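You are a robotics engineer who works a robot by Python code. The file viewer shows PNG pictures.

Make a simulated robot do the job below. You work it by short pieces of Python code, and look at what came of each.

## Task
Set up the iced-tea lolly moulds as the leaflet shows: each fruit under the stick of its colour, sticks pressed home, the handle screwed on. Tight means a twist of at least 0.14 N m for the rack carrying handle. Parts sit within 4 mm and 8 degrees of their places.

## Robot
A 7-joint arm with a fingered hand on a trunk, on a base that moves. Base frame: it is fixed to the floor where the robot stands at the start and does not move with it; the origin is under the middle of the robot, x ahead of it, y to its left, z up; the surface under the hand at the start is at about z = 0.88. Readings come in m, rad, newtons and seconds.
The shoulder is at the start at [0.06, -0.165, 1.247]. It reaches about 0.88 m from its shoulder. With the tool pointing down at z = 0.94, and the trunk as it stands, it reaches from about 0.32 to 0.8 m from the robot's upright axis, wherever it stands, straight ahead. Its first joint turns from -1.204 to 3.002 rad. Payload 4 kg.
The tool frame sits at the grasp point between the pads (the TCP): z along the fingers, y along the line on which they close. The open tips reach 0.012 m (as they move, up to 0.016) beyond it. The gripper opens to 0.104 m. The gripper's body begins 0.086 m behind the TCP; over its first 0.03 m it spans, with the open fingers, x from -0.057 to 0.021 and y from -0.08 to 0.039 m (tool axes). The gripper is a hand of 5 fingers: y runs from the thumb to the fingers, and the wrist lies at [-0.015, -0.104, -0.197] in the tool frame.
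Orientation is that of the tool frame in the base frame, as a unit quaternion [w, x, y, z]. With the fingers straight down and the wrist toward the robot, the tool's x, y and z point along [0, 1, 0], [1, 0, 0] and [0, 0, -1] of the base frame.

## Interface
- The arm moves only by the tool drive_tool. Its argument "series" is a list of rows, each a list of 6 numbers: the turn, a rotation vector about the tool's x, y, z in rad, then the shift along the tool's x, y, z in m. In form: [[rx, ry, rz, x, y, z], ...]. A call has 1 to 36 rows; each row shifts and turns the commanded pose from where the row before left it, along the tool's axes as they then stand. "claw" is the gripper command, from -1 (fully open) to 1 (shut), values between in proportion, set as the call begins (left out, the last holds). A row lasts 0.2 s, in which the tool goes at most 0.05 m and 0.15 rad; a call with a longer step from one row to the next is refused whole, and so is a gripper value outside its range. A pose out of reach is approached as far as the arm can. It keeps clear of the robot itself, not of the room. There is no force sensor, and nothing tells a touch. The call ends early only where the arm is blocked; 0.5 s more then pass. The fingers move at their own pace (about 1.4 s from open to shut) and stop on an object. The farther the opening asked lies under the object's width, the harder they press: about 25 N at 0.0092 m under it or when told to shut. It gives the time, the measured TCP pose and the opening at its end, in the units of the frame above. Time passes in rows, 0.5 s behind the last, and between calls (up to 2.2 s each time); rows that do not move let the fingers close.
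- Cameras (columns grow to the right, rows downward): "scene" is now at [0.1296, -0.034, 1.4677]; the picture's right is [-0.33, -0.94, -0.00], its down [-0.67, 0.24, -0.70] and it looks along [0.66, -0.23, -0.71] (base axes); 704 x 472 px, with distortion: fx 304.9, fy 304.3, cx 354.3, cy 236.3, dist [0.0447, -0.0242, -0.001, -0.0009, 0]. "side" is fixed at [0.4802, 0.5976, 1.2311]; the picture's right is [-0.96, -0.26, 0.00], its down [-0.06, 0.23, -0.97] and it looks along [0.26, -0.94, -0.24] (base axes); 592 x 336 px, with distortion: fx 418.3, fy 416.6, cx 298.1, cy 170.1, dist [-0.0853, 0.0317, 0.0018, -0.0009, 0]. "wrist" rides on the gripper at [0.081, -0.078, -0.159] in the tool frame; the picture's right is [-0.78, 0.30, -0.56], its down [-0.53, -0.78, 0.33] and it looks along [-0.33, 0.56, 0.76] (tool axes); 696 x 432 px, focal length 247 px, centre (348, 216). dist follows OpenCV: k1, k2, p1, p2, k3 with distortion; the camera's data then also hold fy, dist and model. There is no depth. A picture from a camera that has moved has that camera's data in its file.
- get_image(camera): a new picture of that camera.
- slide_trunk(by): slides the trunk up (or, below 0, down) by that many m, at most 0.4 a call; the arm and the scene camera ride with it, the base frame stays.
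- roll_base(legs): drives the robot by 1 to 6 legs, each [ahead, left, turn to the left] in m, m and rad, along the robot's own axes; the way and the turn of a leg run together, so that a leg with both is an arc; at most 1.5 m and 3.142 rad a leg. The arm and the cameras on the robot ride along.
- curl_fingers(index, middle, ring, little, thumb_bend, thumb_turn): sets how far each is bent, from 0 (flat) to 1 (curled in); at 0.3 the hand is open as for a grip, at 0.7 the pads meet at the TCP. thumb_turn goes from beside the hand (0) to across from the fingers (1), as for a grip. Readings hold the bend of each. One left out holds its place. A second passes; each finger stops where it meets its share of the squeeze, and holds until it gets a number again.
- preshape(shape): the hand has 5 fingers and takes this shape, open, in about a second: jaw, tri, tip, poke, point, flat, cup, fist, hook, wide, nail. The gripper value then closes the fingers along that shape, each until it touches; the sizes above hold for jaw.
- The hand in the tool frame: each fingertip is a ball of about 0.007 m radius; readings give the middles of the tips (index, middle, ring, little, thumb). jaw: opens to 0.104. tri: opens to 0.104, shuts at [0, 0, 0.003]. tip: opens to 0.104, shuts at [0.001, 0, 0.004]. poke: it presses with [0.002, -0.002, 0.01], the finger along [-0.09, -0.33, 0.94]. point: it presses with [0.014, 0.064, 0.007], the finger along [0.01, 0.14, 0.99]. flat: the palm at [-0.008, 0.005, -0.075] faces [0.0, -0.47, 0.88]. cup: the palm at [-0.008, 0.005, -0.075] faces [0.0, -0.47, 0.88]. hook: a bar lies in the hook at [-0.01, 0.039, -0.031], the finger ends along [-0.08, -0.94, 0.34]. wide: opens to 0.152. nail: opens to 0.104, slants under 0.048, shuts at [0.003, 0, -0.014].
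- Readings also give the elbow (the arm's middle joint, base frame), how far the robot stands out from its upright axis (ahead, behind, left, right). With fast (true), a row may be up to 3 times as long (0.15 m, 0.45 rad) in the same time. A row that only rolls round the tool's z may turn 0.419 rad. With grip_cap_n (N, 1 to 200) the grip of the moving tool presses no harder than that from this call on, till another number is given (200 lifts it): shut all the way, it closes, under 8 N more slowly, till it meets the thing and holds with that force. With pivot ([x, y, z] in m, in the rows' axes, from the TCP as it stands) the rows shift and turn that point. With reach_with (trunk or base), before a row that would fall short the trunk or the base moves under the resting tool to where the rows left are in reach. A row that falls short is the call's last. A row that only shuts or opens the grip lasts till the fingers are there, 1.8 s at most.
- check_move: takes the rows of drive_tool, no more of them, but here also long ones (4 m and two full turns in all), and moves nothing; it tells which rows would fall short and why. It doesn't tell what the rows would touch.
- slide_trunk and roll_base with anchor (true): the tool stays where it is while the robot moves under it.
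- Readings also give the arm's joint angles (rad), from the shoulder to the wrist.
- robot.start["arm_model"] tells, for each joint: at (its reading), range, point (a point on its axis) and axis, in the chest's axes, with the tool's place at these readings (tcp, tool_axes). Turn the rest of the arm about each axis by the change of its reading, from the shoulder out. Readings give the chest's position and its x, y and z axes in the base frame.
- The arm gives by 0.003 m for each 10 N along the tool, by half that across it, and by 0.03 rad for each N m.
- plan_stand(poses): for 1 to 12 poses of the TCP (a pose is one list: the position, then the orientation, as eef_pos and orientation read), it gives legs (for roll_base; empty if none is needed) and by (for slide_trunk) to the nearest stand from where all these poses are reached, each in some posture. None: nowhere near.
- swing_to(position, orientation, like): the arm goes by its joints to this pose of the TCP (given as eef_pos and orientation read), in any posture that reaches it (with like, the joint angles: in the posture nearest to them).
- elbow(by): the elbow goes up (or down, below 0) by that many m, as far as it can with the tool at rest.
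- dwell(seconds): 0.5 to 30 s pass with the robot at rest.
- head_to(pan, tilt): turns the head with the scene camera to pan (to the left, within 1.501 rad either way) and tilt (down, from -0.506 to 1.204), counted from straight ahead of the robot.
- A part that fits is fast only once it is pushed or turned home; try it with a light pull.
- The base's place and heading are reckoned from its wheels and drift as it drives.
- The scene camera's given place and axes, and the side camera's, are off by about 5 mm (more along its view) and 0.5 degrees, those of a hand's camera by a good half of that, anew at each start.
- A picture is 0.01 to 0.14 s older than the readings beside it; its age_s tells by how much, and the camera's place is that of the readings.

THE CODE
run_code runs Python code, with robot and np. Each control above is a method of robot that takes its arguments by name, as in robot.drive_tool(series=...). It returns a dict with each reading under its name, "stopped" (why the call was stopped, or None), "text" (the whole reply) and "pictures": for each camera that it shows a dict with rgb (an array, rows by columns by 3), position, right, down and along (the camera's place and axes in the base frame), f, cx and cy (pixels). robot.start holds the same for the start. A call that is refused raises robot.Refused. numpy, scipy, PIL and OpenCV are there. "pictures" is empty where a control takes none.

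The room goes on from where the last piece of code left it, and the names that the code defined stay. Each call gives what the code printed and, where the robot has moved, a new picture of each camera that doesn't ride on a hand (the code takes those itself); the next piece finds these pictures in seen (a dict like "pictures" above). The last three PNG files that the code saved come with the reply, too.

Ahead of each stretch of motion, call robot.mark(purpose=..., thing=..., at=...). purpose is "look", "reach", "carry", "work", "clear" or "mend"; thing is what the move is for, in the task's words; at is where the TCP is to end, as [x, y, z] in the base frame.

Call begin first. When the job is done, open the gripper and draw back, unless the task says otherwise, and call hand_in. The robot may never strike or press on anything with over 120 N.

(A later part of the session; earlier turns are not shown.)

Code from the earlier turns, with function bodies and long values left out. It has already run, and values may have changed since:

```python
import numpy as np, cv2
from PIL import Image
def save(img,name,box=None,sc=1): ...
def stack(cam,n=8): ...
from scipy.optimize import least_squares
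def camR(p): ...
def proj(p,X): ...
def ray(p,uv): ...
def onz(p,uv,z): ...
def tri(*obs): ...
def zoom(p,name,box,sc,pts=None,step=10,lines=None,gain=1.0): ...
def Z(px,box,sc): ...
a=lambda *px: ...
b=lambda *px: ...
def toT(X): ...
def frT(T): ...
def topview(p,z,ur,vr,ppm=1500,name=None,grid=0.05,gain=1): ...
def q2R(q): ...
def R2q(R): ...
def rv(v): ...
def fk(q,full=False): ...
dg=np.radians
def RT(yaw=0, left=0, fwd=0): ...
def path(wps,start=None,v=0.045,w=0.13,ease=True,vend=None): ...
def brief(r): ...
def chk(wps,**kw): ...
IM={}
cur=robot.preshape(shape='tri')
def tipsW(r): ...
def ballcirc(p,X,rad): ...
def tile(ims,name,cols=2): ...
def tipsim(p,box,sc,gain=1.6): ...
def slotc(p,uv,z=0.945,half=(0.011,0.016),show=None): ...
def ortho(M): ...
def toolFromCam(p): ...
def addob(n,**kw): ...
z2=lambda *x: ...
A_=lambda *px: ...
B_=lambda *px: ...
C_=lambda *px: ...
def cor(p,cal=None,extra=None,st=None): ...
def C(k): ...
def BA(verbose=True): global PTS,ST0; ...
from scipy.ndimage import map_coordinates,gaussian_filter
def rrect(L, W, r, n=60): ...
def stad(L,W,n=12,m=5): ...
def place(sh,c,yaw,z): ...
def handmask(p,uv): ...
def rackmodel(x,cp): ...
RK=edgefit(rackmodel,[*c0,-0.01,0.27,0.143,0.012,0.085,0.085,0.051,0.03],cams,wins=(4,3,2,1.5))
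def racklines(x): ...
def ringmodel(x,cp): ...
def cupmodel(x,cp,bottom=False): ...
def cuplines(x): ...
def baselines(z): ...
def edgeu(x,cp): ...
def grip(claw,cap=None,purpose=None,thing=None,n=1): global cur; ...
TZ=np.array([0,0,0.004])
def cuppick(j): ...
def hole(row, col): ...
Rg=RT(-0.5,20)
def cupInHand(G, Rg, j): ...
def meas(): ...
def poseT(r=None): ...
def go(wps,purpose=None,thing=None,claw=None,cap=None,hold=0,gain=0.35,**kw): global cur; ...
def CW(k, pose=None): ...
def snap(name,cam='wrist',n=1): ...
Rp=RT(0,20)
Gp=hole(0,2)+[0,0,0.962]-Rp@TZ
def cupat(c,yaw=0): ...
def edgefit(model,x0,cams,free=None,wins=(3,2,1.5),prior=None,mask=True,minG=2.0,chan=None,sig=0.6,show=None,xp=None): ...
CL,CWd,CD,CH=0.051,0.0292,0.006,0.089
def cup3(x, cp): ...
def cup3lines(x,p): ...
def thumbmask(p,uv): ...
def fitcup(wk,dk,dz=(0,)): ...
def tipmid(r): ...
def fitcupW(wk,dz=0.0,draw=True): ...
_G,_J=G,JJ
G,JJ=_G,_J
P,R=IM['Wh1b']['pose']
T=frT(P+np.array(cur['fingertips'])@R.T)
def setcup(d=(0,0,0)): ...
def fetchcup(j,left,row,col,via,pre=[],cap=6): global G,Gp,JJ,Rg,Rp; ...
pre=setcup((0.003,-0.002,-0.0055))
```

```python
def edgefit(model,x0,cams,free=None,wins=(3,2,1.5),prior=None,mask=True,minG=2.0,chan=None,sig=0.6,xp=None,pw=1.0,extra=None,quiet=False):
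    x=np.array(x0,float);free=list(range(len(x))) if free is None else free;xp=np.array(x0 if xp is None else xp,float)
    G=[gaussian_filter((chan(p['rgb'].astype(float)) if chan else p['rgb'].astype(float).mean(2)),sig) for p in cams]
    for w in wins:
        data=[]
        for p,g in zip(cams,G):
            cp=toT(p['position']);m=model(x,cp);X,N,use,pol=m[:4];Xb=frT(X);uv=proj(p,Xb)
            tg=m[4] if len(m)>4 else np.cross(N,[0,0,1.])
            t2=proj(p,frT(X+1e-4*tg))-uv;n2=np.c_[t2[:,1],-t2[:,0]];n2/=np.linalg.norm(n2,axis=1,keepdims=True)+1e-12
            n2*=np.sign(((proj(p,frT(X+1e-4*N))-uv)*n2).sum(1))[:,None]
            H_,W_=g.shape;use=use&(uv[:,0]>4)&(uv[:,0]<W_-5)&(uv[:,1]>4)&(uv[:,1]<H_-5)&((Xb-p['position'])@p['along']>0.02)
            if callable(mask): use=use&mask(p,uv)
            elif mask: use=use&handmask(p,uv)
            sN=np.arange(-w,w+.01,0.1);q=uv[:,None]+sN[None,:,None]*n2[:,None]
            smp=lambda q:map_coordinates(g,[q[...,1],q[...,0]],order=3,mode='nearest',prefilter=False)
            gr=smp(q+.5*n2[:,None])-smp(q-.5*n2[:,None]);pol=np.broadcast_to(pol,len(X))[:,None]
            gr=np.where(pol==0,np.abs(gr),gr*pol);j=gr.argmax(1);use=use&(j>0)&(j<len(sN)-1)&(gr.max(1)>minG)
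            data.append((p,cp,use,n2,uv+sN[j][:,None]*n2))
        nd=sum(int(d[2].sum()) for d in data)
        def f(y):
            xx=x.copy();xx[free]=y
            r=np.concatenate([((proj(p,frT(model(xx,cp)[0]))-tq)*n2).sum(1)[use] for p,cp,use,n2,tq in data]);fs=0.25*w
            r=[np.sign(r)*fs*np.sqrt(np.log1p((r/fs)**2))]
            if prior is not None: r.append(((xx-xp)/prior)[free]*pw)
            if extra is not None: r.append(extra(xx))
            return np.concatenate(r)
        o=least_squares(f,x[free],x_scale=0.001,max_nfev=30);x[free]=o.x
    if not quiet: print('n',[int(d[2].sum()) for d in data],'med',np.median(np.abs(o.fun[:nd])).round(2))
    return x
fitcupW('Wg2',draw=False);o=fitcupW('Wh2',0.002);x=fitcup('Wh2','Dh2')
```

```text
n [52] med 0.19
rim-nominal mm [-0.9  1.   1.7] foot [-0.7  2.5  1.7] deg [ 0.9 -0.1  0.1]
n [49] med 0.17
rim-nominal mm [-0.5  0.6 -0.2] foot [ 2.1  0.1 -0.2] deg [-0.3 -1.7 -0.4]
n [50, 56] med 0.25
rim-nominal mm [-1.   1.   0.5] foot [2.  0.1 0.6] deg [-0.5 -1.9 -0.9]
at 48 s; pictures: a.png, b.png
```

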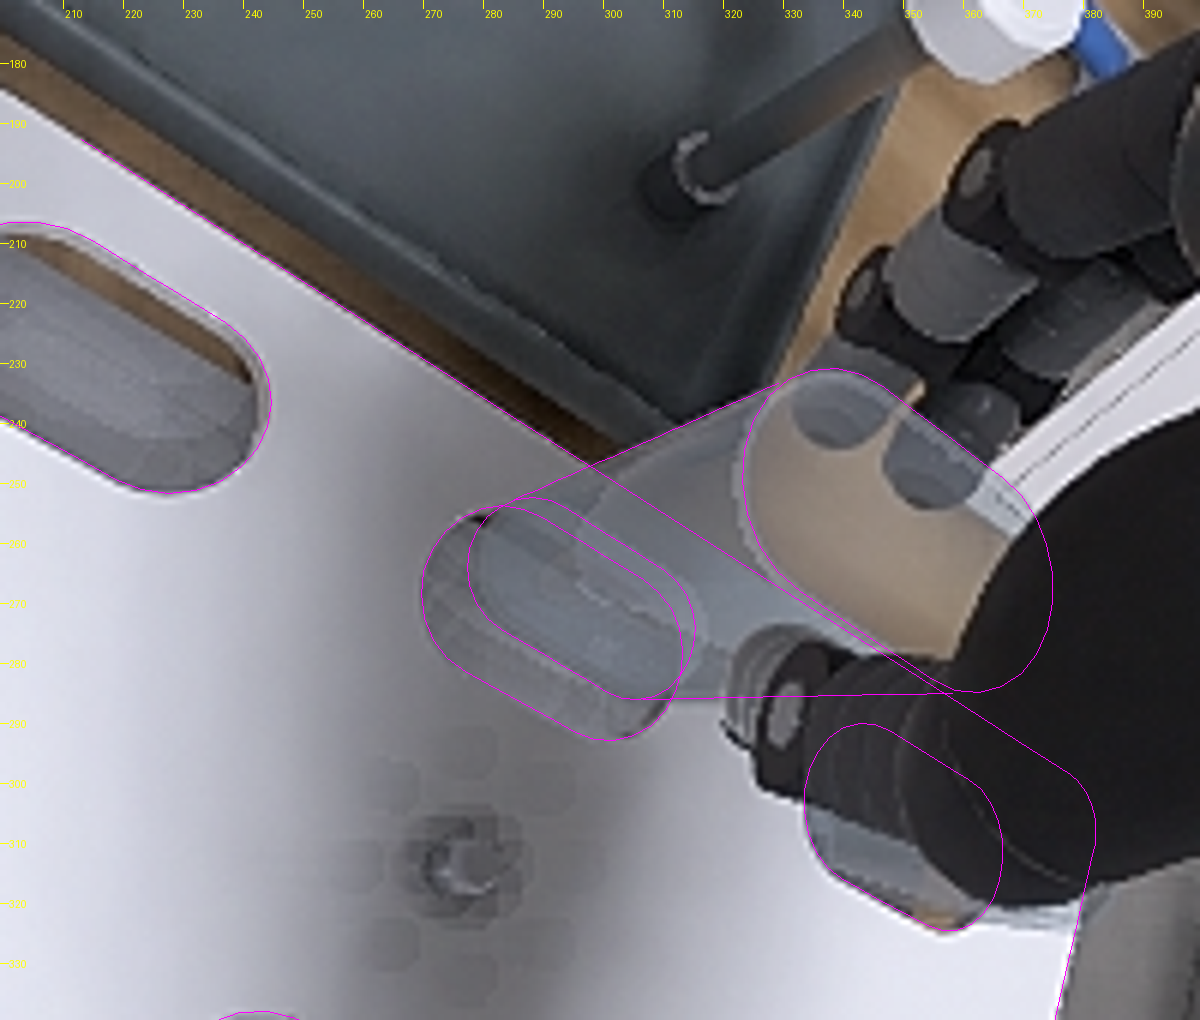

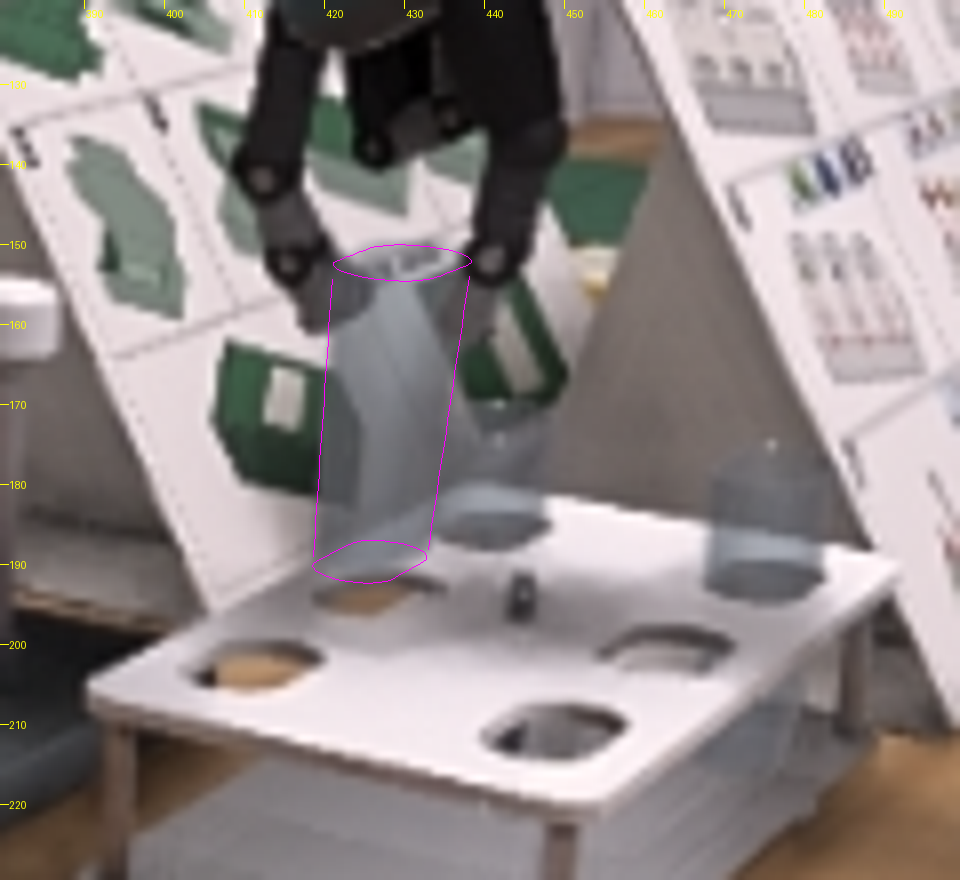

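```python
def setcup2(x,wk,row,col):
    global Gp,Rp
    P,R=IM[wk]['pose'];Q=rv(x[3:]*[1,1,0.5]);Rp=Q.T@R
    Gp=hole(row,col)+[0,0,0.977]+Q.T@(P-x[:3]);Gp[2]=max(Gp[2],0.9595);print('Gp',Gp)
    return setcup()
pre=setcup2(x,'Wh2',0,1)
fetchcup(3,0,1,1,[[0.76,0.08,1.095],[0.58,-0.08,1.11]],pre=pre+[([0.66,-0.03,1.08],RT(0,0))])
x=fitcup('Wh3','Dh3')
```

```text
Gp [ 0.5468 -0.1541  0.9655]
t 49.4 P [ 0.5467 -0.1525  0.9645] w 0.0245 stop None q [0.744, 1.714, -1.084, 2.04, 1.093, -0.709, 0.583] elb [ 0.159 -0.24   1.279]
  err mm [ 0.1  1.  -1. ] deg [-0.02 -0.1  -0.04] rows 6  eef-cam [-0.6  1.2 -0.4]
t 51.1 P [ 0.5467 -0.1527  0.9648] w 0.0403 stop None q [0.745, 1.714, -1.084, 2.04, 1.093, -0.709, 0.583] elb [ 0.159 -0.24   1.279]
  tips [[0.0085, 0.0275, 0.0038], [-0.008, 0.0274, 0.0039], [-0.0255, -0.0061, -0.0568], [-0.0366, -0.0084, -0.0615], [0.0009, -0.0279, 0.0028]] [0.55, 0.54, 0.96, 0.97, 0.55, 1.0]
t 55.5 P [0.8836 0.1426 0.9654] w 0.0405 stop None q [1.203, 0.347, -1.025, 0.939, 0.726, -1.103, 0.536] elb [0.481 0.001 1.142]
  err mm [ 0.1 -0.1 -1.5] deg [-0.12 -0.25  0.07] rows 19  eef-cam [ 0.5 -0.3  0.8]
t 57.7 P [0.8834 0.1428 0.9655] w 0.0224 stop None q [1.201, 0.349, -1.025, 0.942, 0.724, -1.105, 0.539] elb [ 0.481 -0.     1.14 ]
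  tips [[0.0091, 0.0188, 0.004], [-0.0092, 0.0185, 0.0036], [-0.0248, -0.006, -0.0642], [-0.0363, -0.0067, -0.0695], [0.0006, -0.0209, 0.0028]] [0.61, 0.62, 1.0, 1.0, 0.6, 1.0]
n [48] med 0.22
rim-nominal mm [-1.1  0.4 -1.2] foot [-1.4  2.3 -1.1] deg [1.2 0.1 0.2]
t 62.5 P [ 0.4623 -0.154   1.0337] w 0.0237 stop None q [0.911, 2.08, -1.213, 2.244, 1.436, -0.581, 0.361] elb [ 0.06  -0.209  1.345]
  err mm [-0.2 -0.1  0.8] deg [-0.1   0.02 -0.06] rows 18  eef-cam [-0.6 -0.6  1.8]
[[0.0091, 0.0188, 0.004], [-0.0092, 0.0185, 0.0036], [-0.0244, -0.0038, -0.0662], [-0.0371, -0.0059, -0.0704], [0.0006, -0.0209, 0.0028]]
n [48] med 0.23
rim-nominal mm [-1.2 -0.2  0.4] foot [-2.9  1.4  0.5] deg [ 1.   1.1 -0. ]
n [48, 61] med 0.38
rim-nominal mm [-0.5 -0.8 -0.8] foot [-2.6  1.2 -0.8] deg [1.3 1.4 0.1]
at 62 s; pictures: scene, side, c.png, a.png, b.png
```

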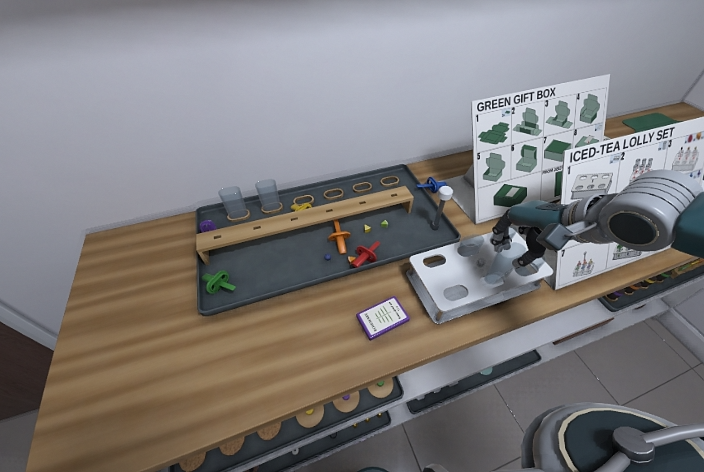

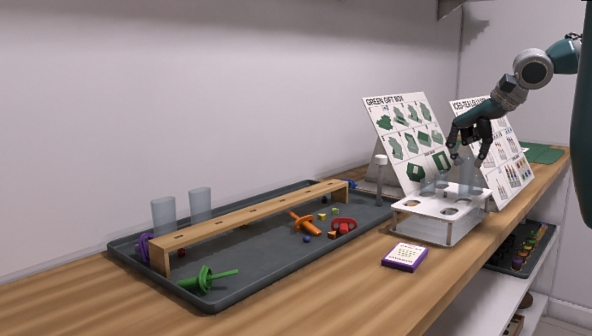

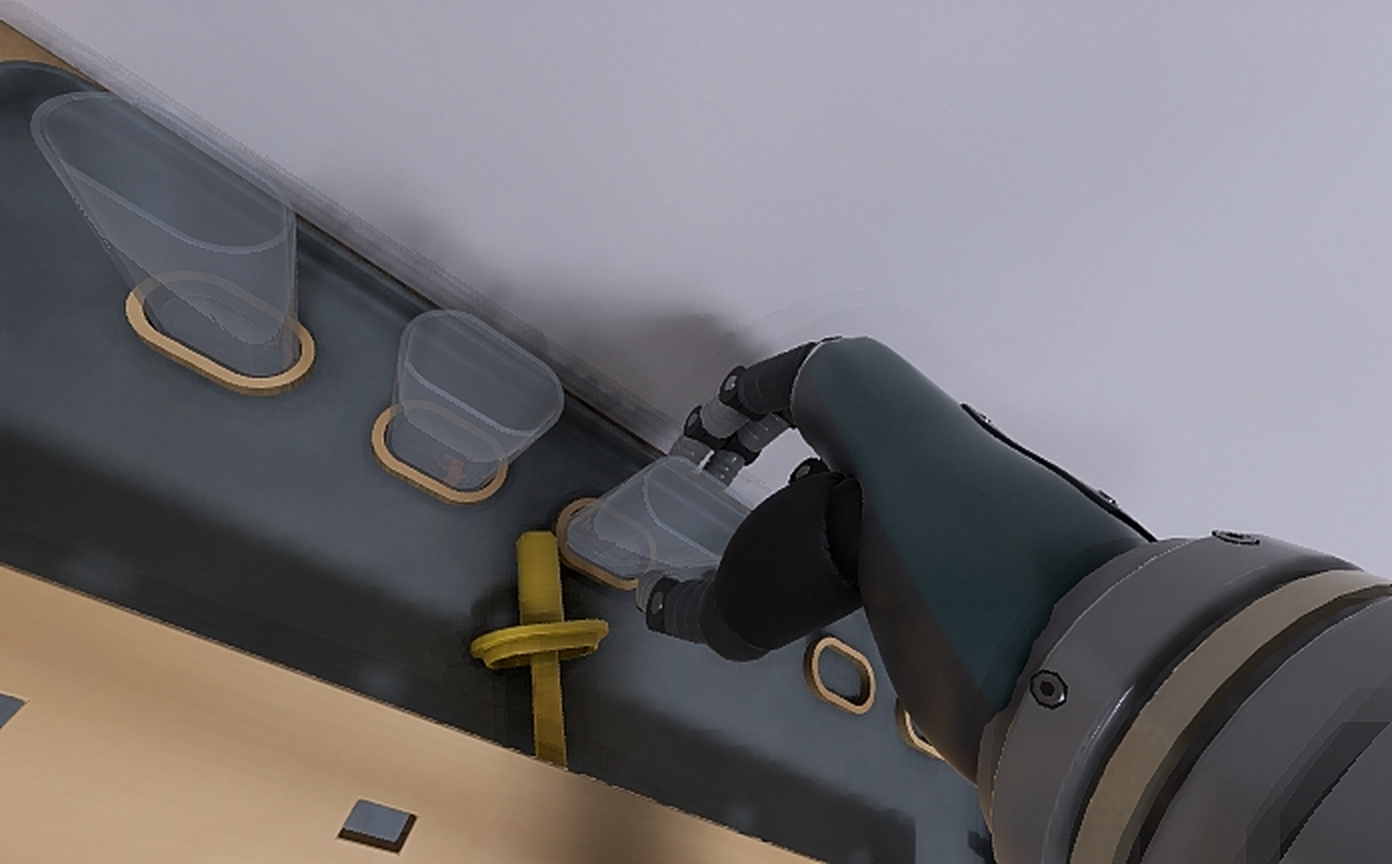

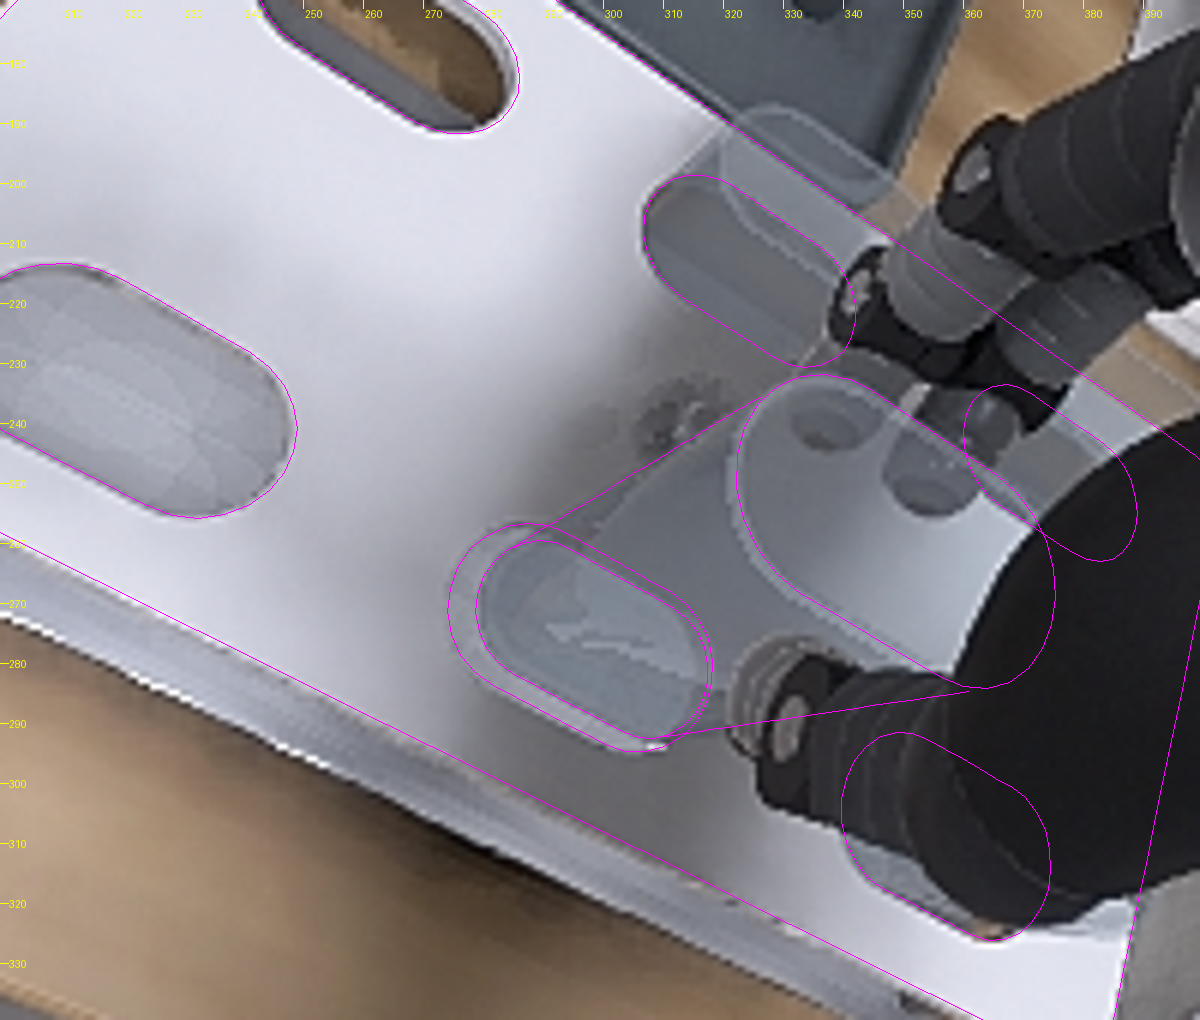

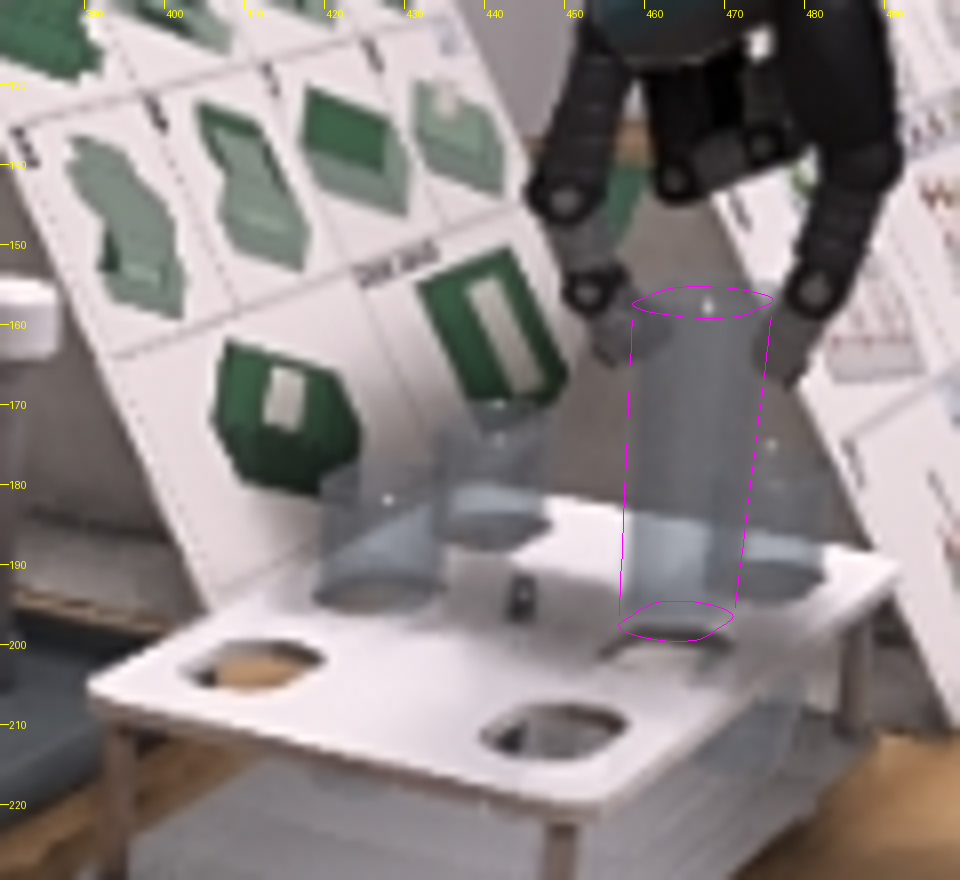

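```python
x[3:]*=0.7
pre=setcup2(x,'Wh3',1,1)
fetchcup(4,-6,0,0,[[0.76,0.15,1.09],[0.62,0.0,1.09]],pre=pre+[([0.62,0.0,1.08],RT(0,-3))])
x=fitcup('Wh4','Dh4')
```

```text
Gp [ 0.4629 -0.153   0.9668]
t 64.0 P [ 0.4634 -0.1533  0.9673] w 0.0235 stop None q [0.913, 1.986, -1.415, 2.224, 1.059, -0.454, 0.611] elb [ 0.081 -0.219  1.324]
  err mm [ 0.5 -0.3 -0.1] deg [ 0.12 -0.09  0.03] rows 6  eef-cam [0.1 0.1 0.6]
t 65.7 P [ 0.4634 -0.1535  0.9674] w 0.04 stop None q [0.913, 1.986, -1.415, 2.224, 1.059, -0.456, 0.609] elb [ 0.081 -0.219  1.324]
  tips [[0.0092, 0.027, 0.0034], [-0.0091, 0.0269, 0.0038], [-0.0252, -0.0065, -0.0559], [-0.036, -0.008, -0.0623], [0.0, -0.0288, 0.0023]] [0.55, 0.55, 0.96, 0.96, 0.55, 1.0]
t 71.3 P [0.8833 0.229  0.9665] w 0.04 stop None q [1.23, 0.22, -1.068, 0.873, 0.756, -1.065, 0.649] elb [0.495 0.044 1.145]
  err mm [-0.3 -0.8 -0.4] deg [-0.04 -0.05  0.09] rows 22  eef-cam [-0.5  0.   0.8]
t 72.8 P [0.884  0.2306 0.9668] w 0.0247 stop None q [1.229, 0.22, -1.068, 0.876, 0.756, -1.066, 0.651] elb [0.495 0.044 1.145]
  tips [[0.0092, 0.02, 0.0046], [-0.0077, 0.0195, 0.0047], [-0.0252, -0.0073, -0.0593], [-0.0364, -0.0081, -0.0655], [-0.001, -0.0202, 0.0032]] [0.6, 0.61, 0.97, 0.98, 0.6, 1.0]
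n [42] med 0.23
rim-nominal mm [-0.2  1.8 -0.7] foot [-1.7  3.2 -0.7] deg [ 0.8  0.9 -0.4]
t 76.6 P [ 0.5463 -0.0702  1.0342] w 0.025 stop None q [0.74, 1.74, -0.883, 2.204, 1.278, -0.794, 0.698] elb [ 0.155 -0.238  1.286]
  err mm [-0.3  0.1  1.5] deg [ 0.24 -0.08  0.05] rows 17  eef-cam [-0.3 -1.4  1.5]
[[0.0092, 0.0188, 0.0023], [-0.0089, 0.0176, 0.004], [-0.0246, -0.0038, -0.0651], [-0.0374, -0.0063, -0.0713], [-0.001, -0.0202, 0.0032]]
n [46] med 0.09
rim-nominal mm [-1.   1.5 -0.3] foot [ 1.8  2.8 -0.2] deg [ 0.9 -1.8 -0.1]
n [50, 56] med 0.26
rim-nominal mm [-0.8  1.4 -0.4] foot [-0.6  3.7 -0.3] deg [ 1.5 -0.2 -0.5]
at 77 s; pictures: scene, side, c.png, a.png, b.png
```

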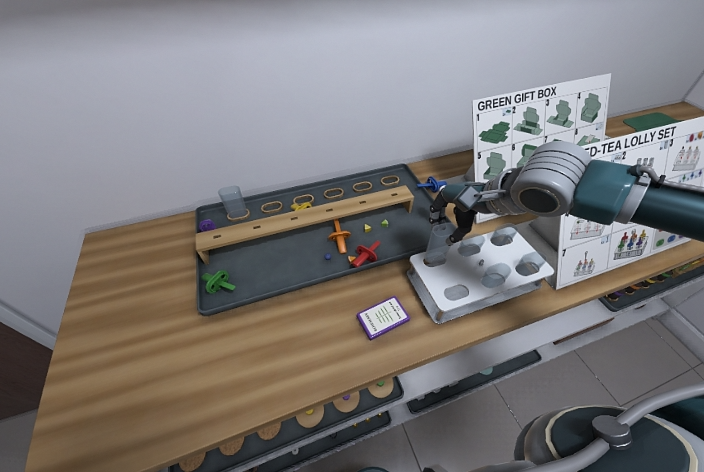

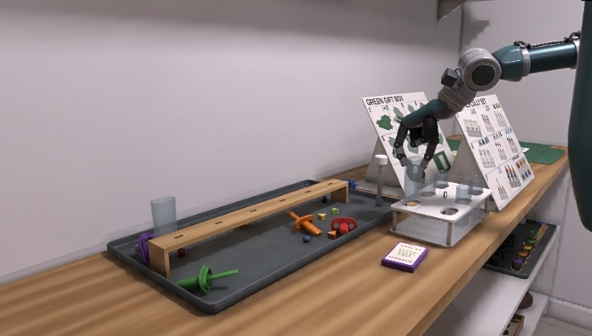

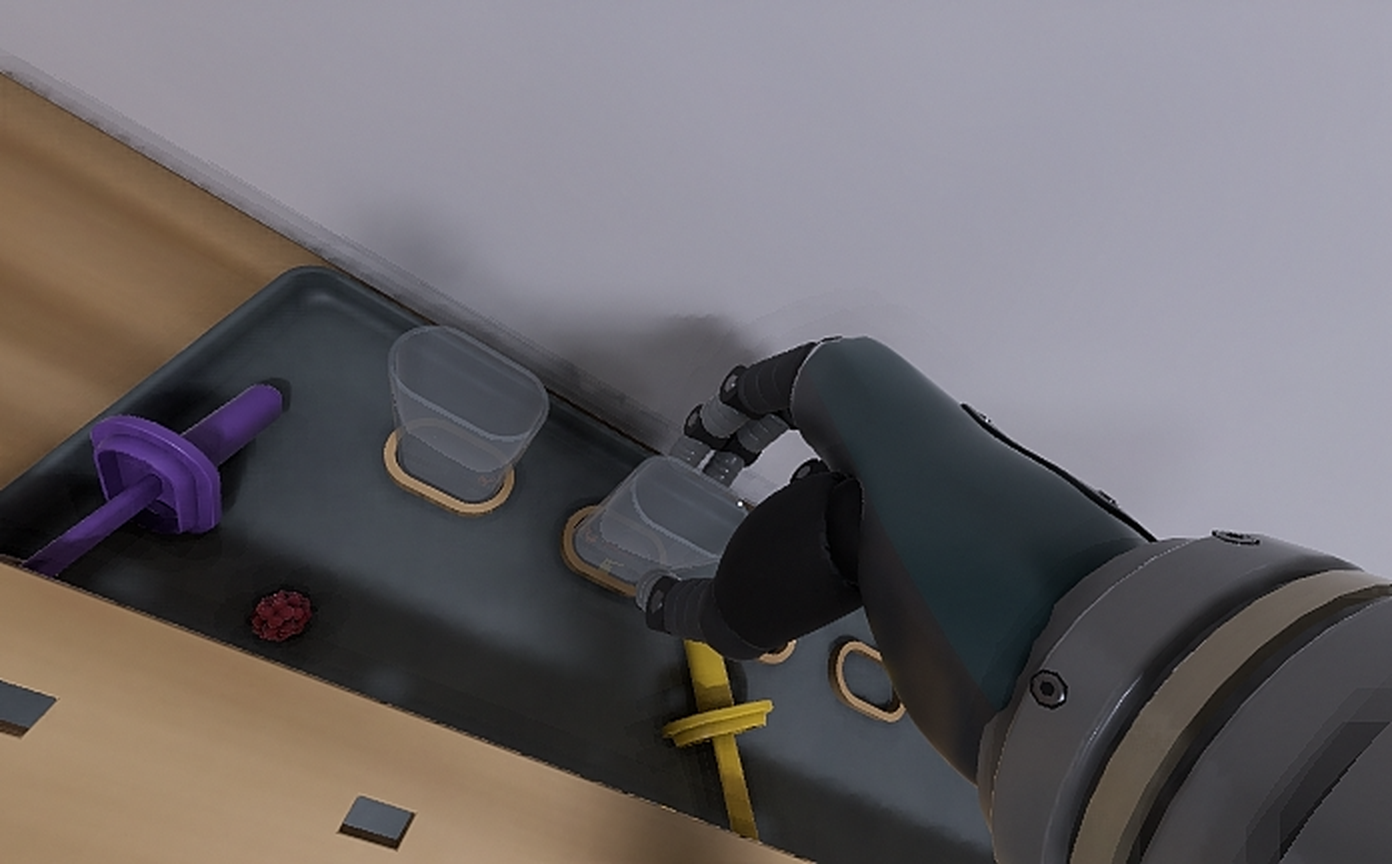

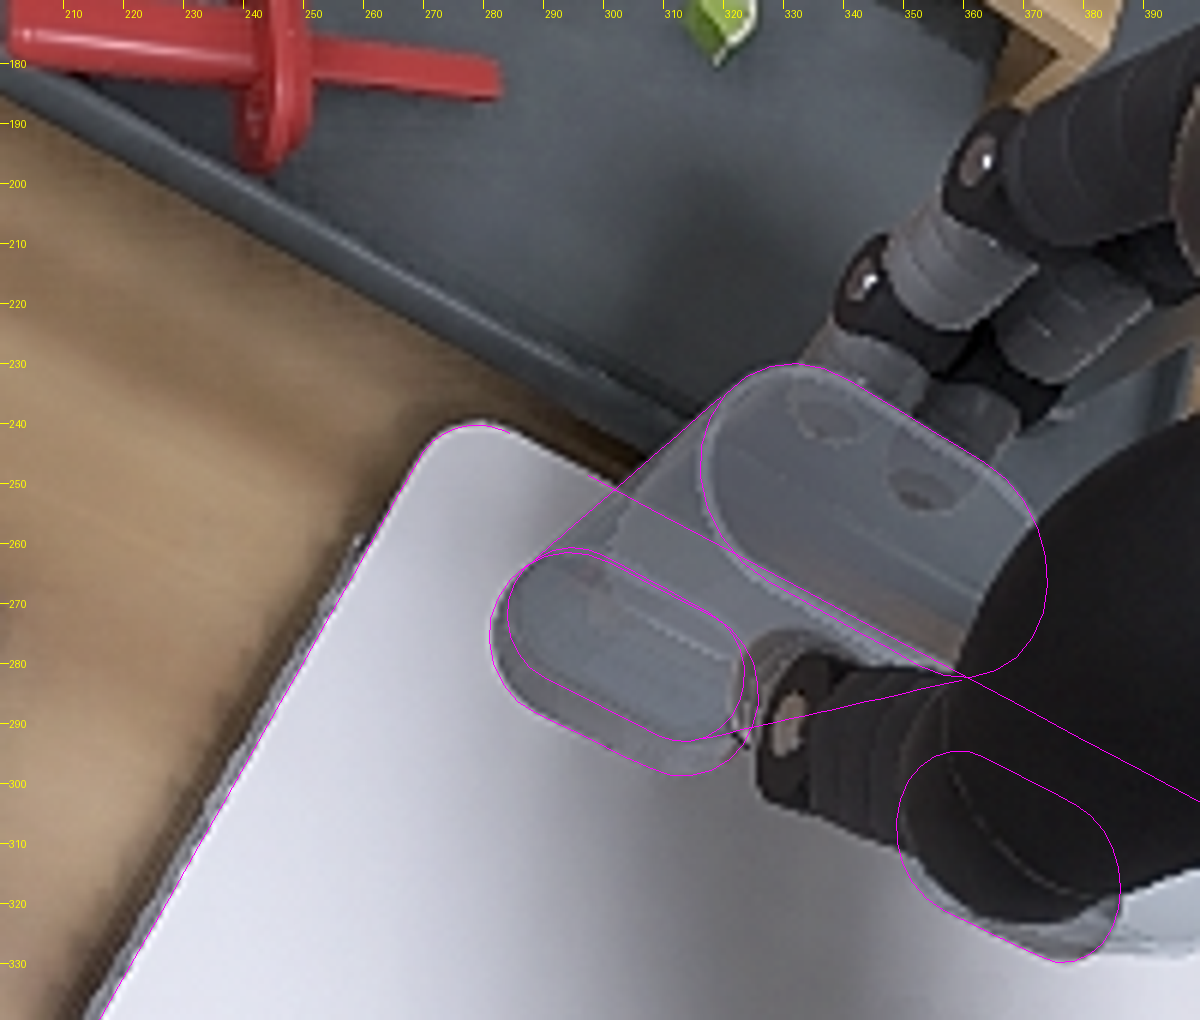

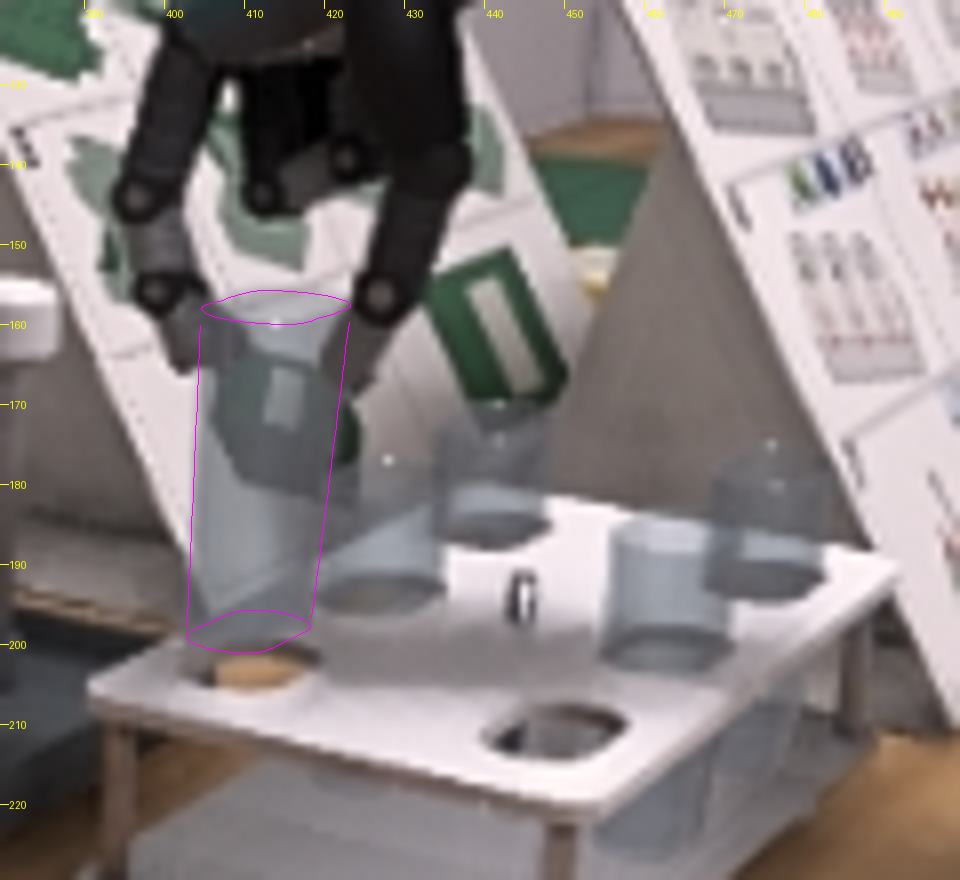

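```python
x[3:]*=0.8
pre=setcup2(x,'Wh4',0,0)
go(pre+[([0.72,0.20,1.06],RT(0,-8))],'reach','mould')
snap('Wm5');snap('Sm5','scene',2)
fetchcup(5,-12,1,0,[[0.76,0.23,1.09],[0.58,0.02,1.10]])
x=fitcup('Wh5','Dh5')
a_=Image.fromarray(IM['Wm5']['rgb']).resize((1392,864),Image.BICUBIC);b_=Image.fromarray(IM['Wc5']['rgb']).resize((1392,864),Image.BICUBIC)
tile([a_.crop((0,0,900,864)),b_.crop((0,0,900,864))],'c.png')
```

```text
Gp [ 0.5471 -0.0712  0.9664]
t 78.1 P [ 0.5449 -0.0705  0.9668] w 0.0251 stop None q [0.653, 1.674, -0.991, 2.169, 1.035, -0.688, 0.817] elb [ 0.172 -0.237  1.264]
  err mm [-1.9  0.5 -0.4] deg [ 0.06 -0.04 -0.18] rows 6  eef-cam [-0.6  0.5  1. ]
t 79.6 P [ 0.5447 -0.0707  0.9666] w 0.0406 stop None q [0.653, 1.674, -0.991, 2.169, 1.035, -0.688, 0.817] elb [ 0.172 -0.237  1.264]
  tips [[0.0094, 0.0269, 0.0045], [-0.0096, 0.0268, 0.0038], [-0.025, -0.0059, -0.0576], [-0.0373, -0.008, -0.0641], [-0.0001, -0.0285, 0.003]] [0.55, 0.54, 0.96, 0.98, 0.54, 1.0]
t 82.7 P [0.7209 0.1998 1.0587] w 0.0407 stop None q [1.143, 0.62, -0.976, 1.791, 0.813, -1.492, 0.983] elb [ 0.442 -0.084  1.14 ]
  err mm [ 0.4 -0.3 -1.1] deg [-0.14  0.29  0.12] rows 13  eef-cam [ 0.9  0.2 -0.4]
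t 85.4 P [0.8838 0.3158 0.9656] w 0.0407 stop None q [1.237, 0.044, -1.028, 0.73, 0.726, -1.009, 0.714] elb [0.501 0.105 1.146]
  err mm [-0.2 -0.6 -1.2] deg [-0.15  0.22 -0.21] rows 11  eef-cam [-1.3 -0.7  0.7]
t 86.7 P [0.8858 0.3168 0.9659] w 0.0232 stop None q [1.237, 0.044, -1.028, 0.73, 0.726, -1.009, 0.714] elb [0.501 0.105 1.146]
  tips [[0.0085, 0.0191, 0.0045], [-0.0078, 0.0174, 0.0045], [-0.0257, -0.0077, -0.0565], [-0.0351, -0.0084, -0.063], [0.0007, -0.0205, 0.0032]] [0.61, 0.61, 0.96, 0.97, 0.6, 1.0]
n [46] med 0.11
rim-nominal mm [-1.2  1.6 -3.1] foot [-1.4  2.9 -3.1] deg [0.9 0.2 0.1]
t 91.8 P [ 0.4633 -0.07    1.0323] w 0.0229 stop None q [0.787, 2.054, -1.126, 2.358, 1.48, -0.476, 0.548] elb [ 0.079 -0.209  1.357]
  err mm [ 0.7  0.3 -0.3] deg [0.19 0.06 0.09] rows 20  eef-cam [-0.1 -0.4  1.3]
[[0.0087, 0.0181, 0.0033], [-0.0089, 0.0168, 0.0043], [-0.0251, -0.0039, -0.0665], [-0.0365, -0.005, -0.0709], [0.0001, -0.0224, 0.0031]]
n [44] med 0.1
rim-nominal mm [-2.5  1.6 -0.7] foot [-0.1  4.  -0.7] deg [ 1.5 -1.6 -0. ]
n [35, 63] med 0.2
rim-nominal mm [-0.8  1.3  0.9] foot [-0.6  4.1  1. ] deg [ 1.8 -0.2 -0.1]
at 92 s; pictures: scene, side, a.png, b.png, c.png
```

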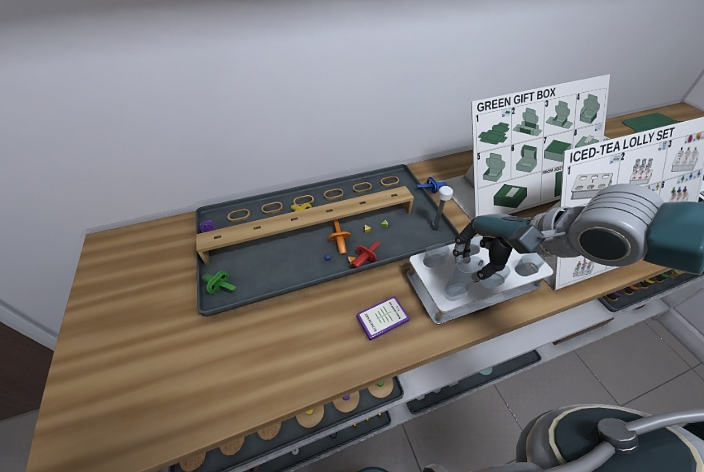

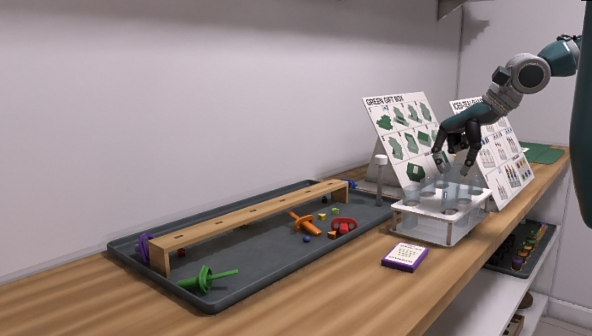

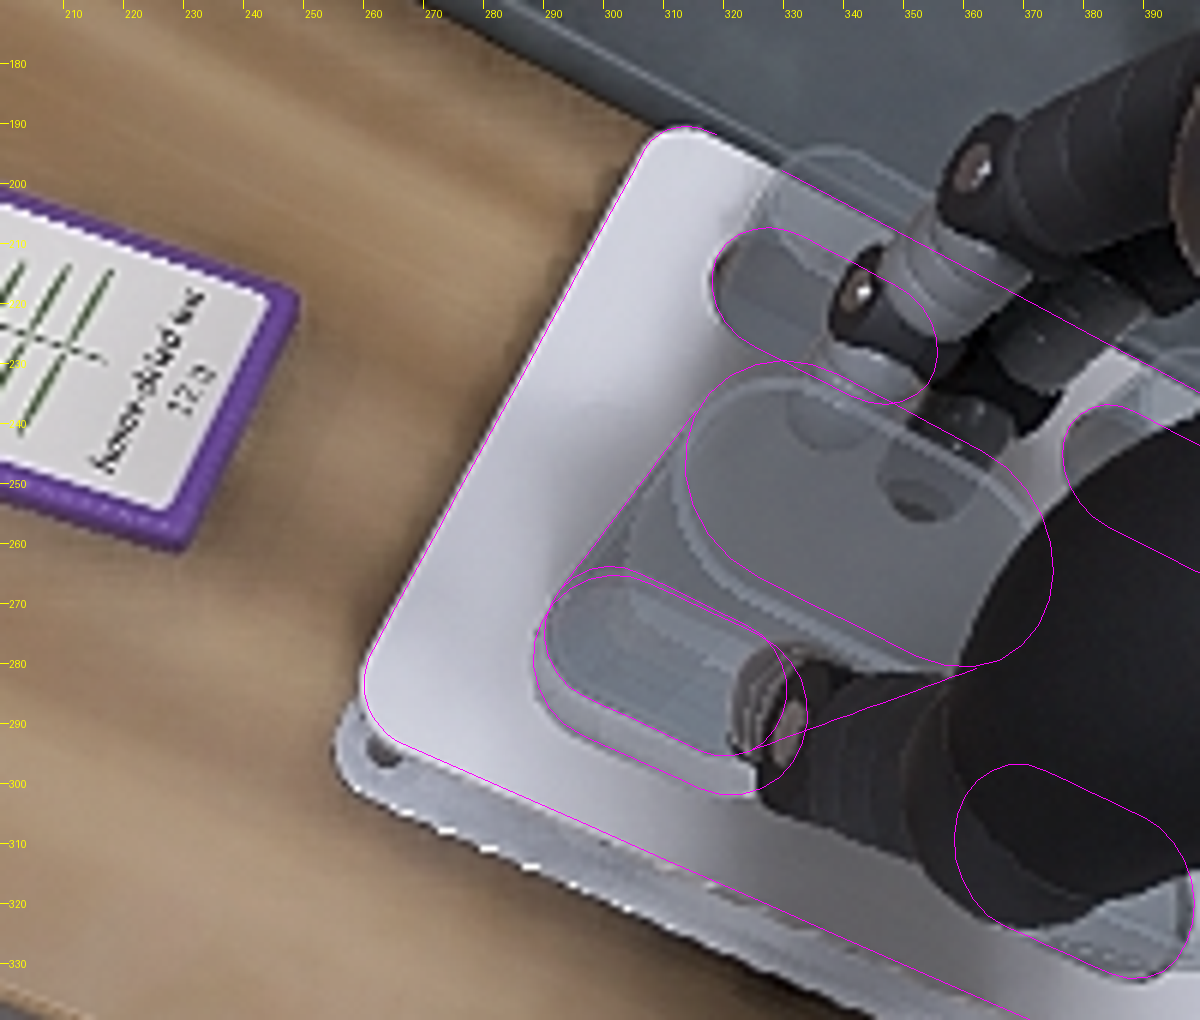

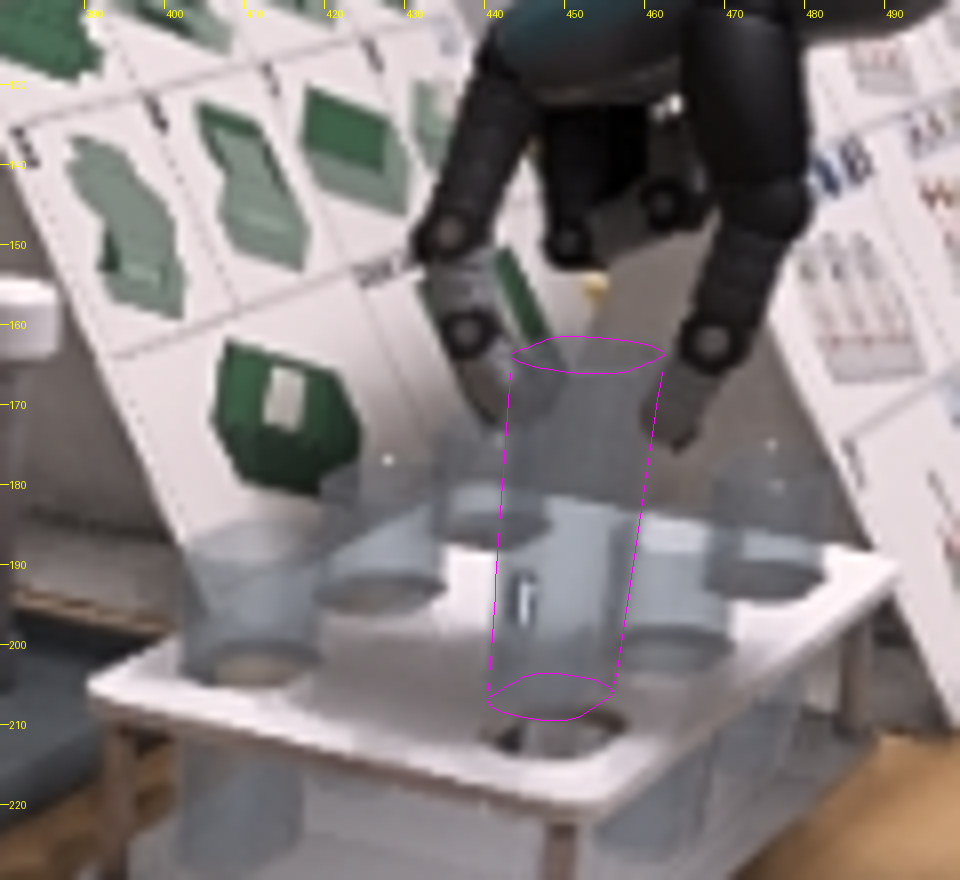

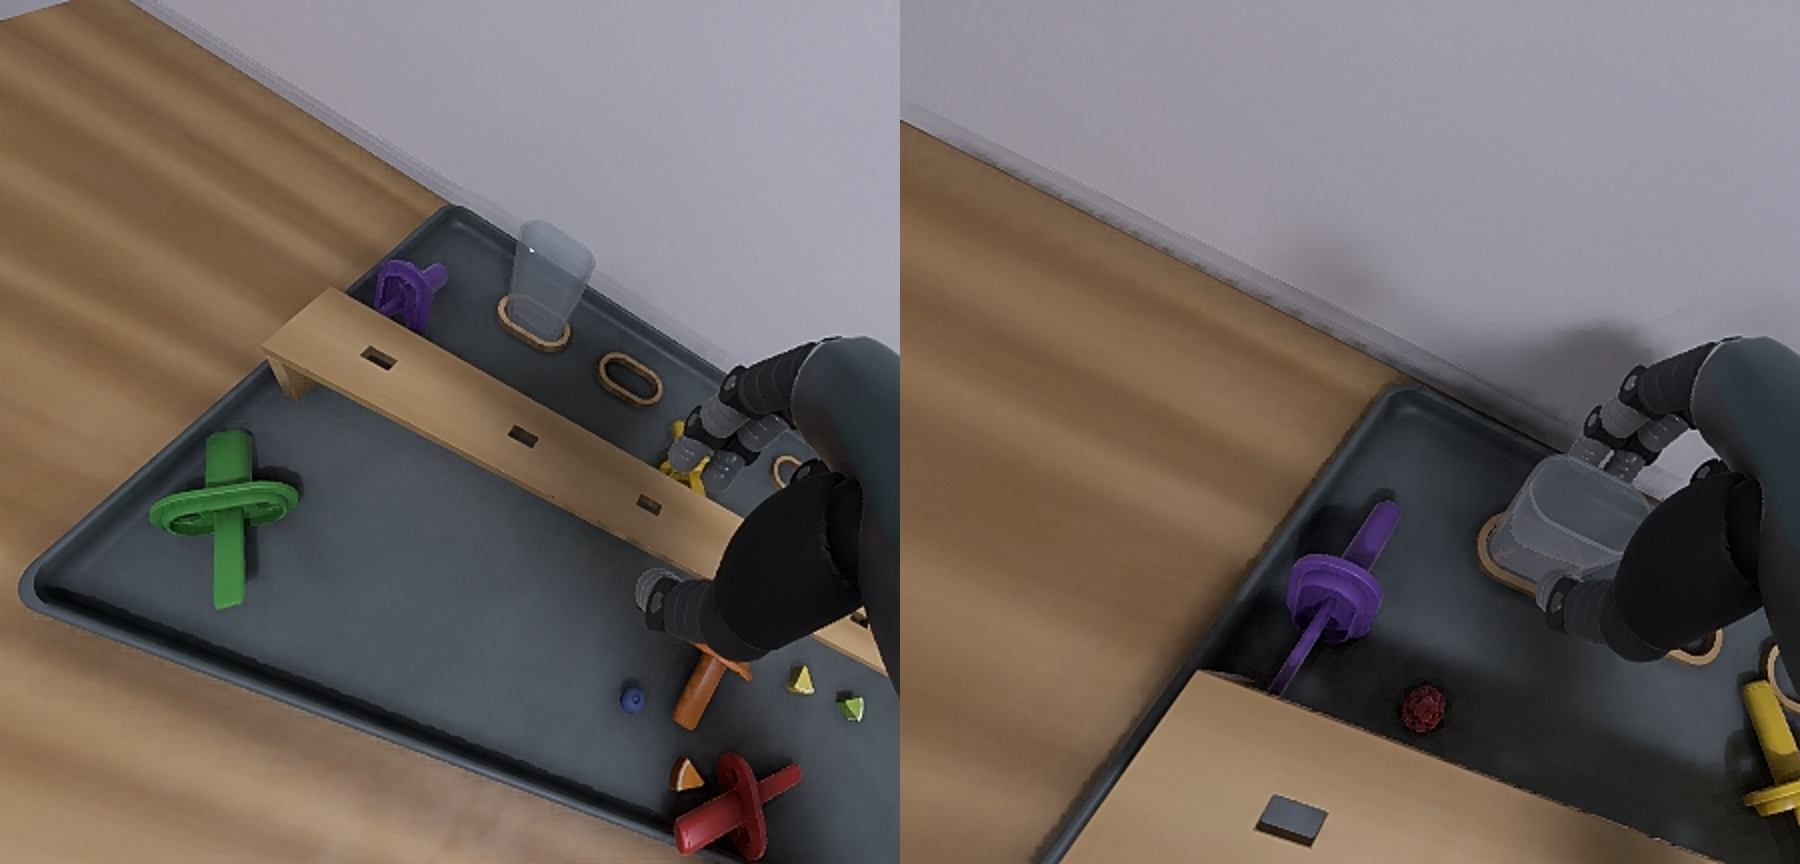

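```python
x[:3]+=[-0.0015,0.0003,-0.0013];x[3:]=dg([1.5,-1.1,0])
pre=setcup2(x,'Wh5',1,0)
go(pre[:1]+[([0.485,-0.05,1.07],Rp)],'clear','mould')
snap('W10');snap('D10','side',3);snap('S10','scene',3)
L=sum([cupat(hole(i,j))[:1] for i in(0,1) for j in(0,1,2)],[])
zoom(CW('W10'),'a.png',(220,180,440,380),6,lines=L+racklines(RK)[:1],gain=1.2);zoom(C('D10'),'b.png',(380,150,500,255),9,lines=L)
zoom(C('S10'),'c.png',(400,210,560,330),8,lines=L)
```

```text
Gp [ 0.4644 -0.0719  0.9663]
t 93.3 P [ 0.4654 -0.0719  0.9664] w 0.0226 stop None q [0.757, 1.927, -1.281, 2.311, 1.101, -0.422, 0.787] elb [ 0.112 -0.225  1.326]
  err mm [ 1.2  0.3 -0.9] deg [ 0.19 -0.03  0.04] rows 6  eef-cam [-0.3 -0.6  1.3]
t 95.0 P [ 0.4654 -0.0719  0.9662] w 0.0387 stop None q [0.757, 1.927, -1.281, 2.311, 1.101, -0.422, 0.787] elb [ 0.111 -0.225  1.325]
  tips [[0.008, 0.0266, 0.0036], [-0.0088, 0.0273, 0.0044], [-0.025, -0.0077, -0.0571], [-0.0363, -0.0077, -0.0622], [0.0003, -0.0285, 0.0032]] [0.54, 0.54, 0.96, 0.96, 0.56, 1.0]
t 96.4 P [ 0.4852 -0.0494  1.071 ] w 0.0387 stop None q [0.785, 1.986, -0.897, 2.363, 1.525, -0.696, 0.642] elb [ 0.097 -0.218  1.344]
  err mm [0.4 1.5 0.2] deg [0.14 0.1  0.03] rows 5  eef-cam [-0.3 -1.7  1.6]
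at 96 s; pictures: scene, side, a.png, b.png, c.png
```

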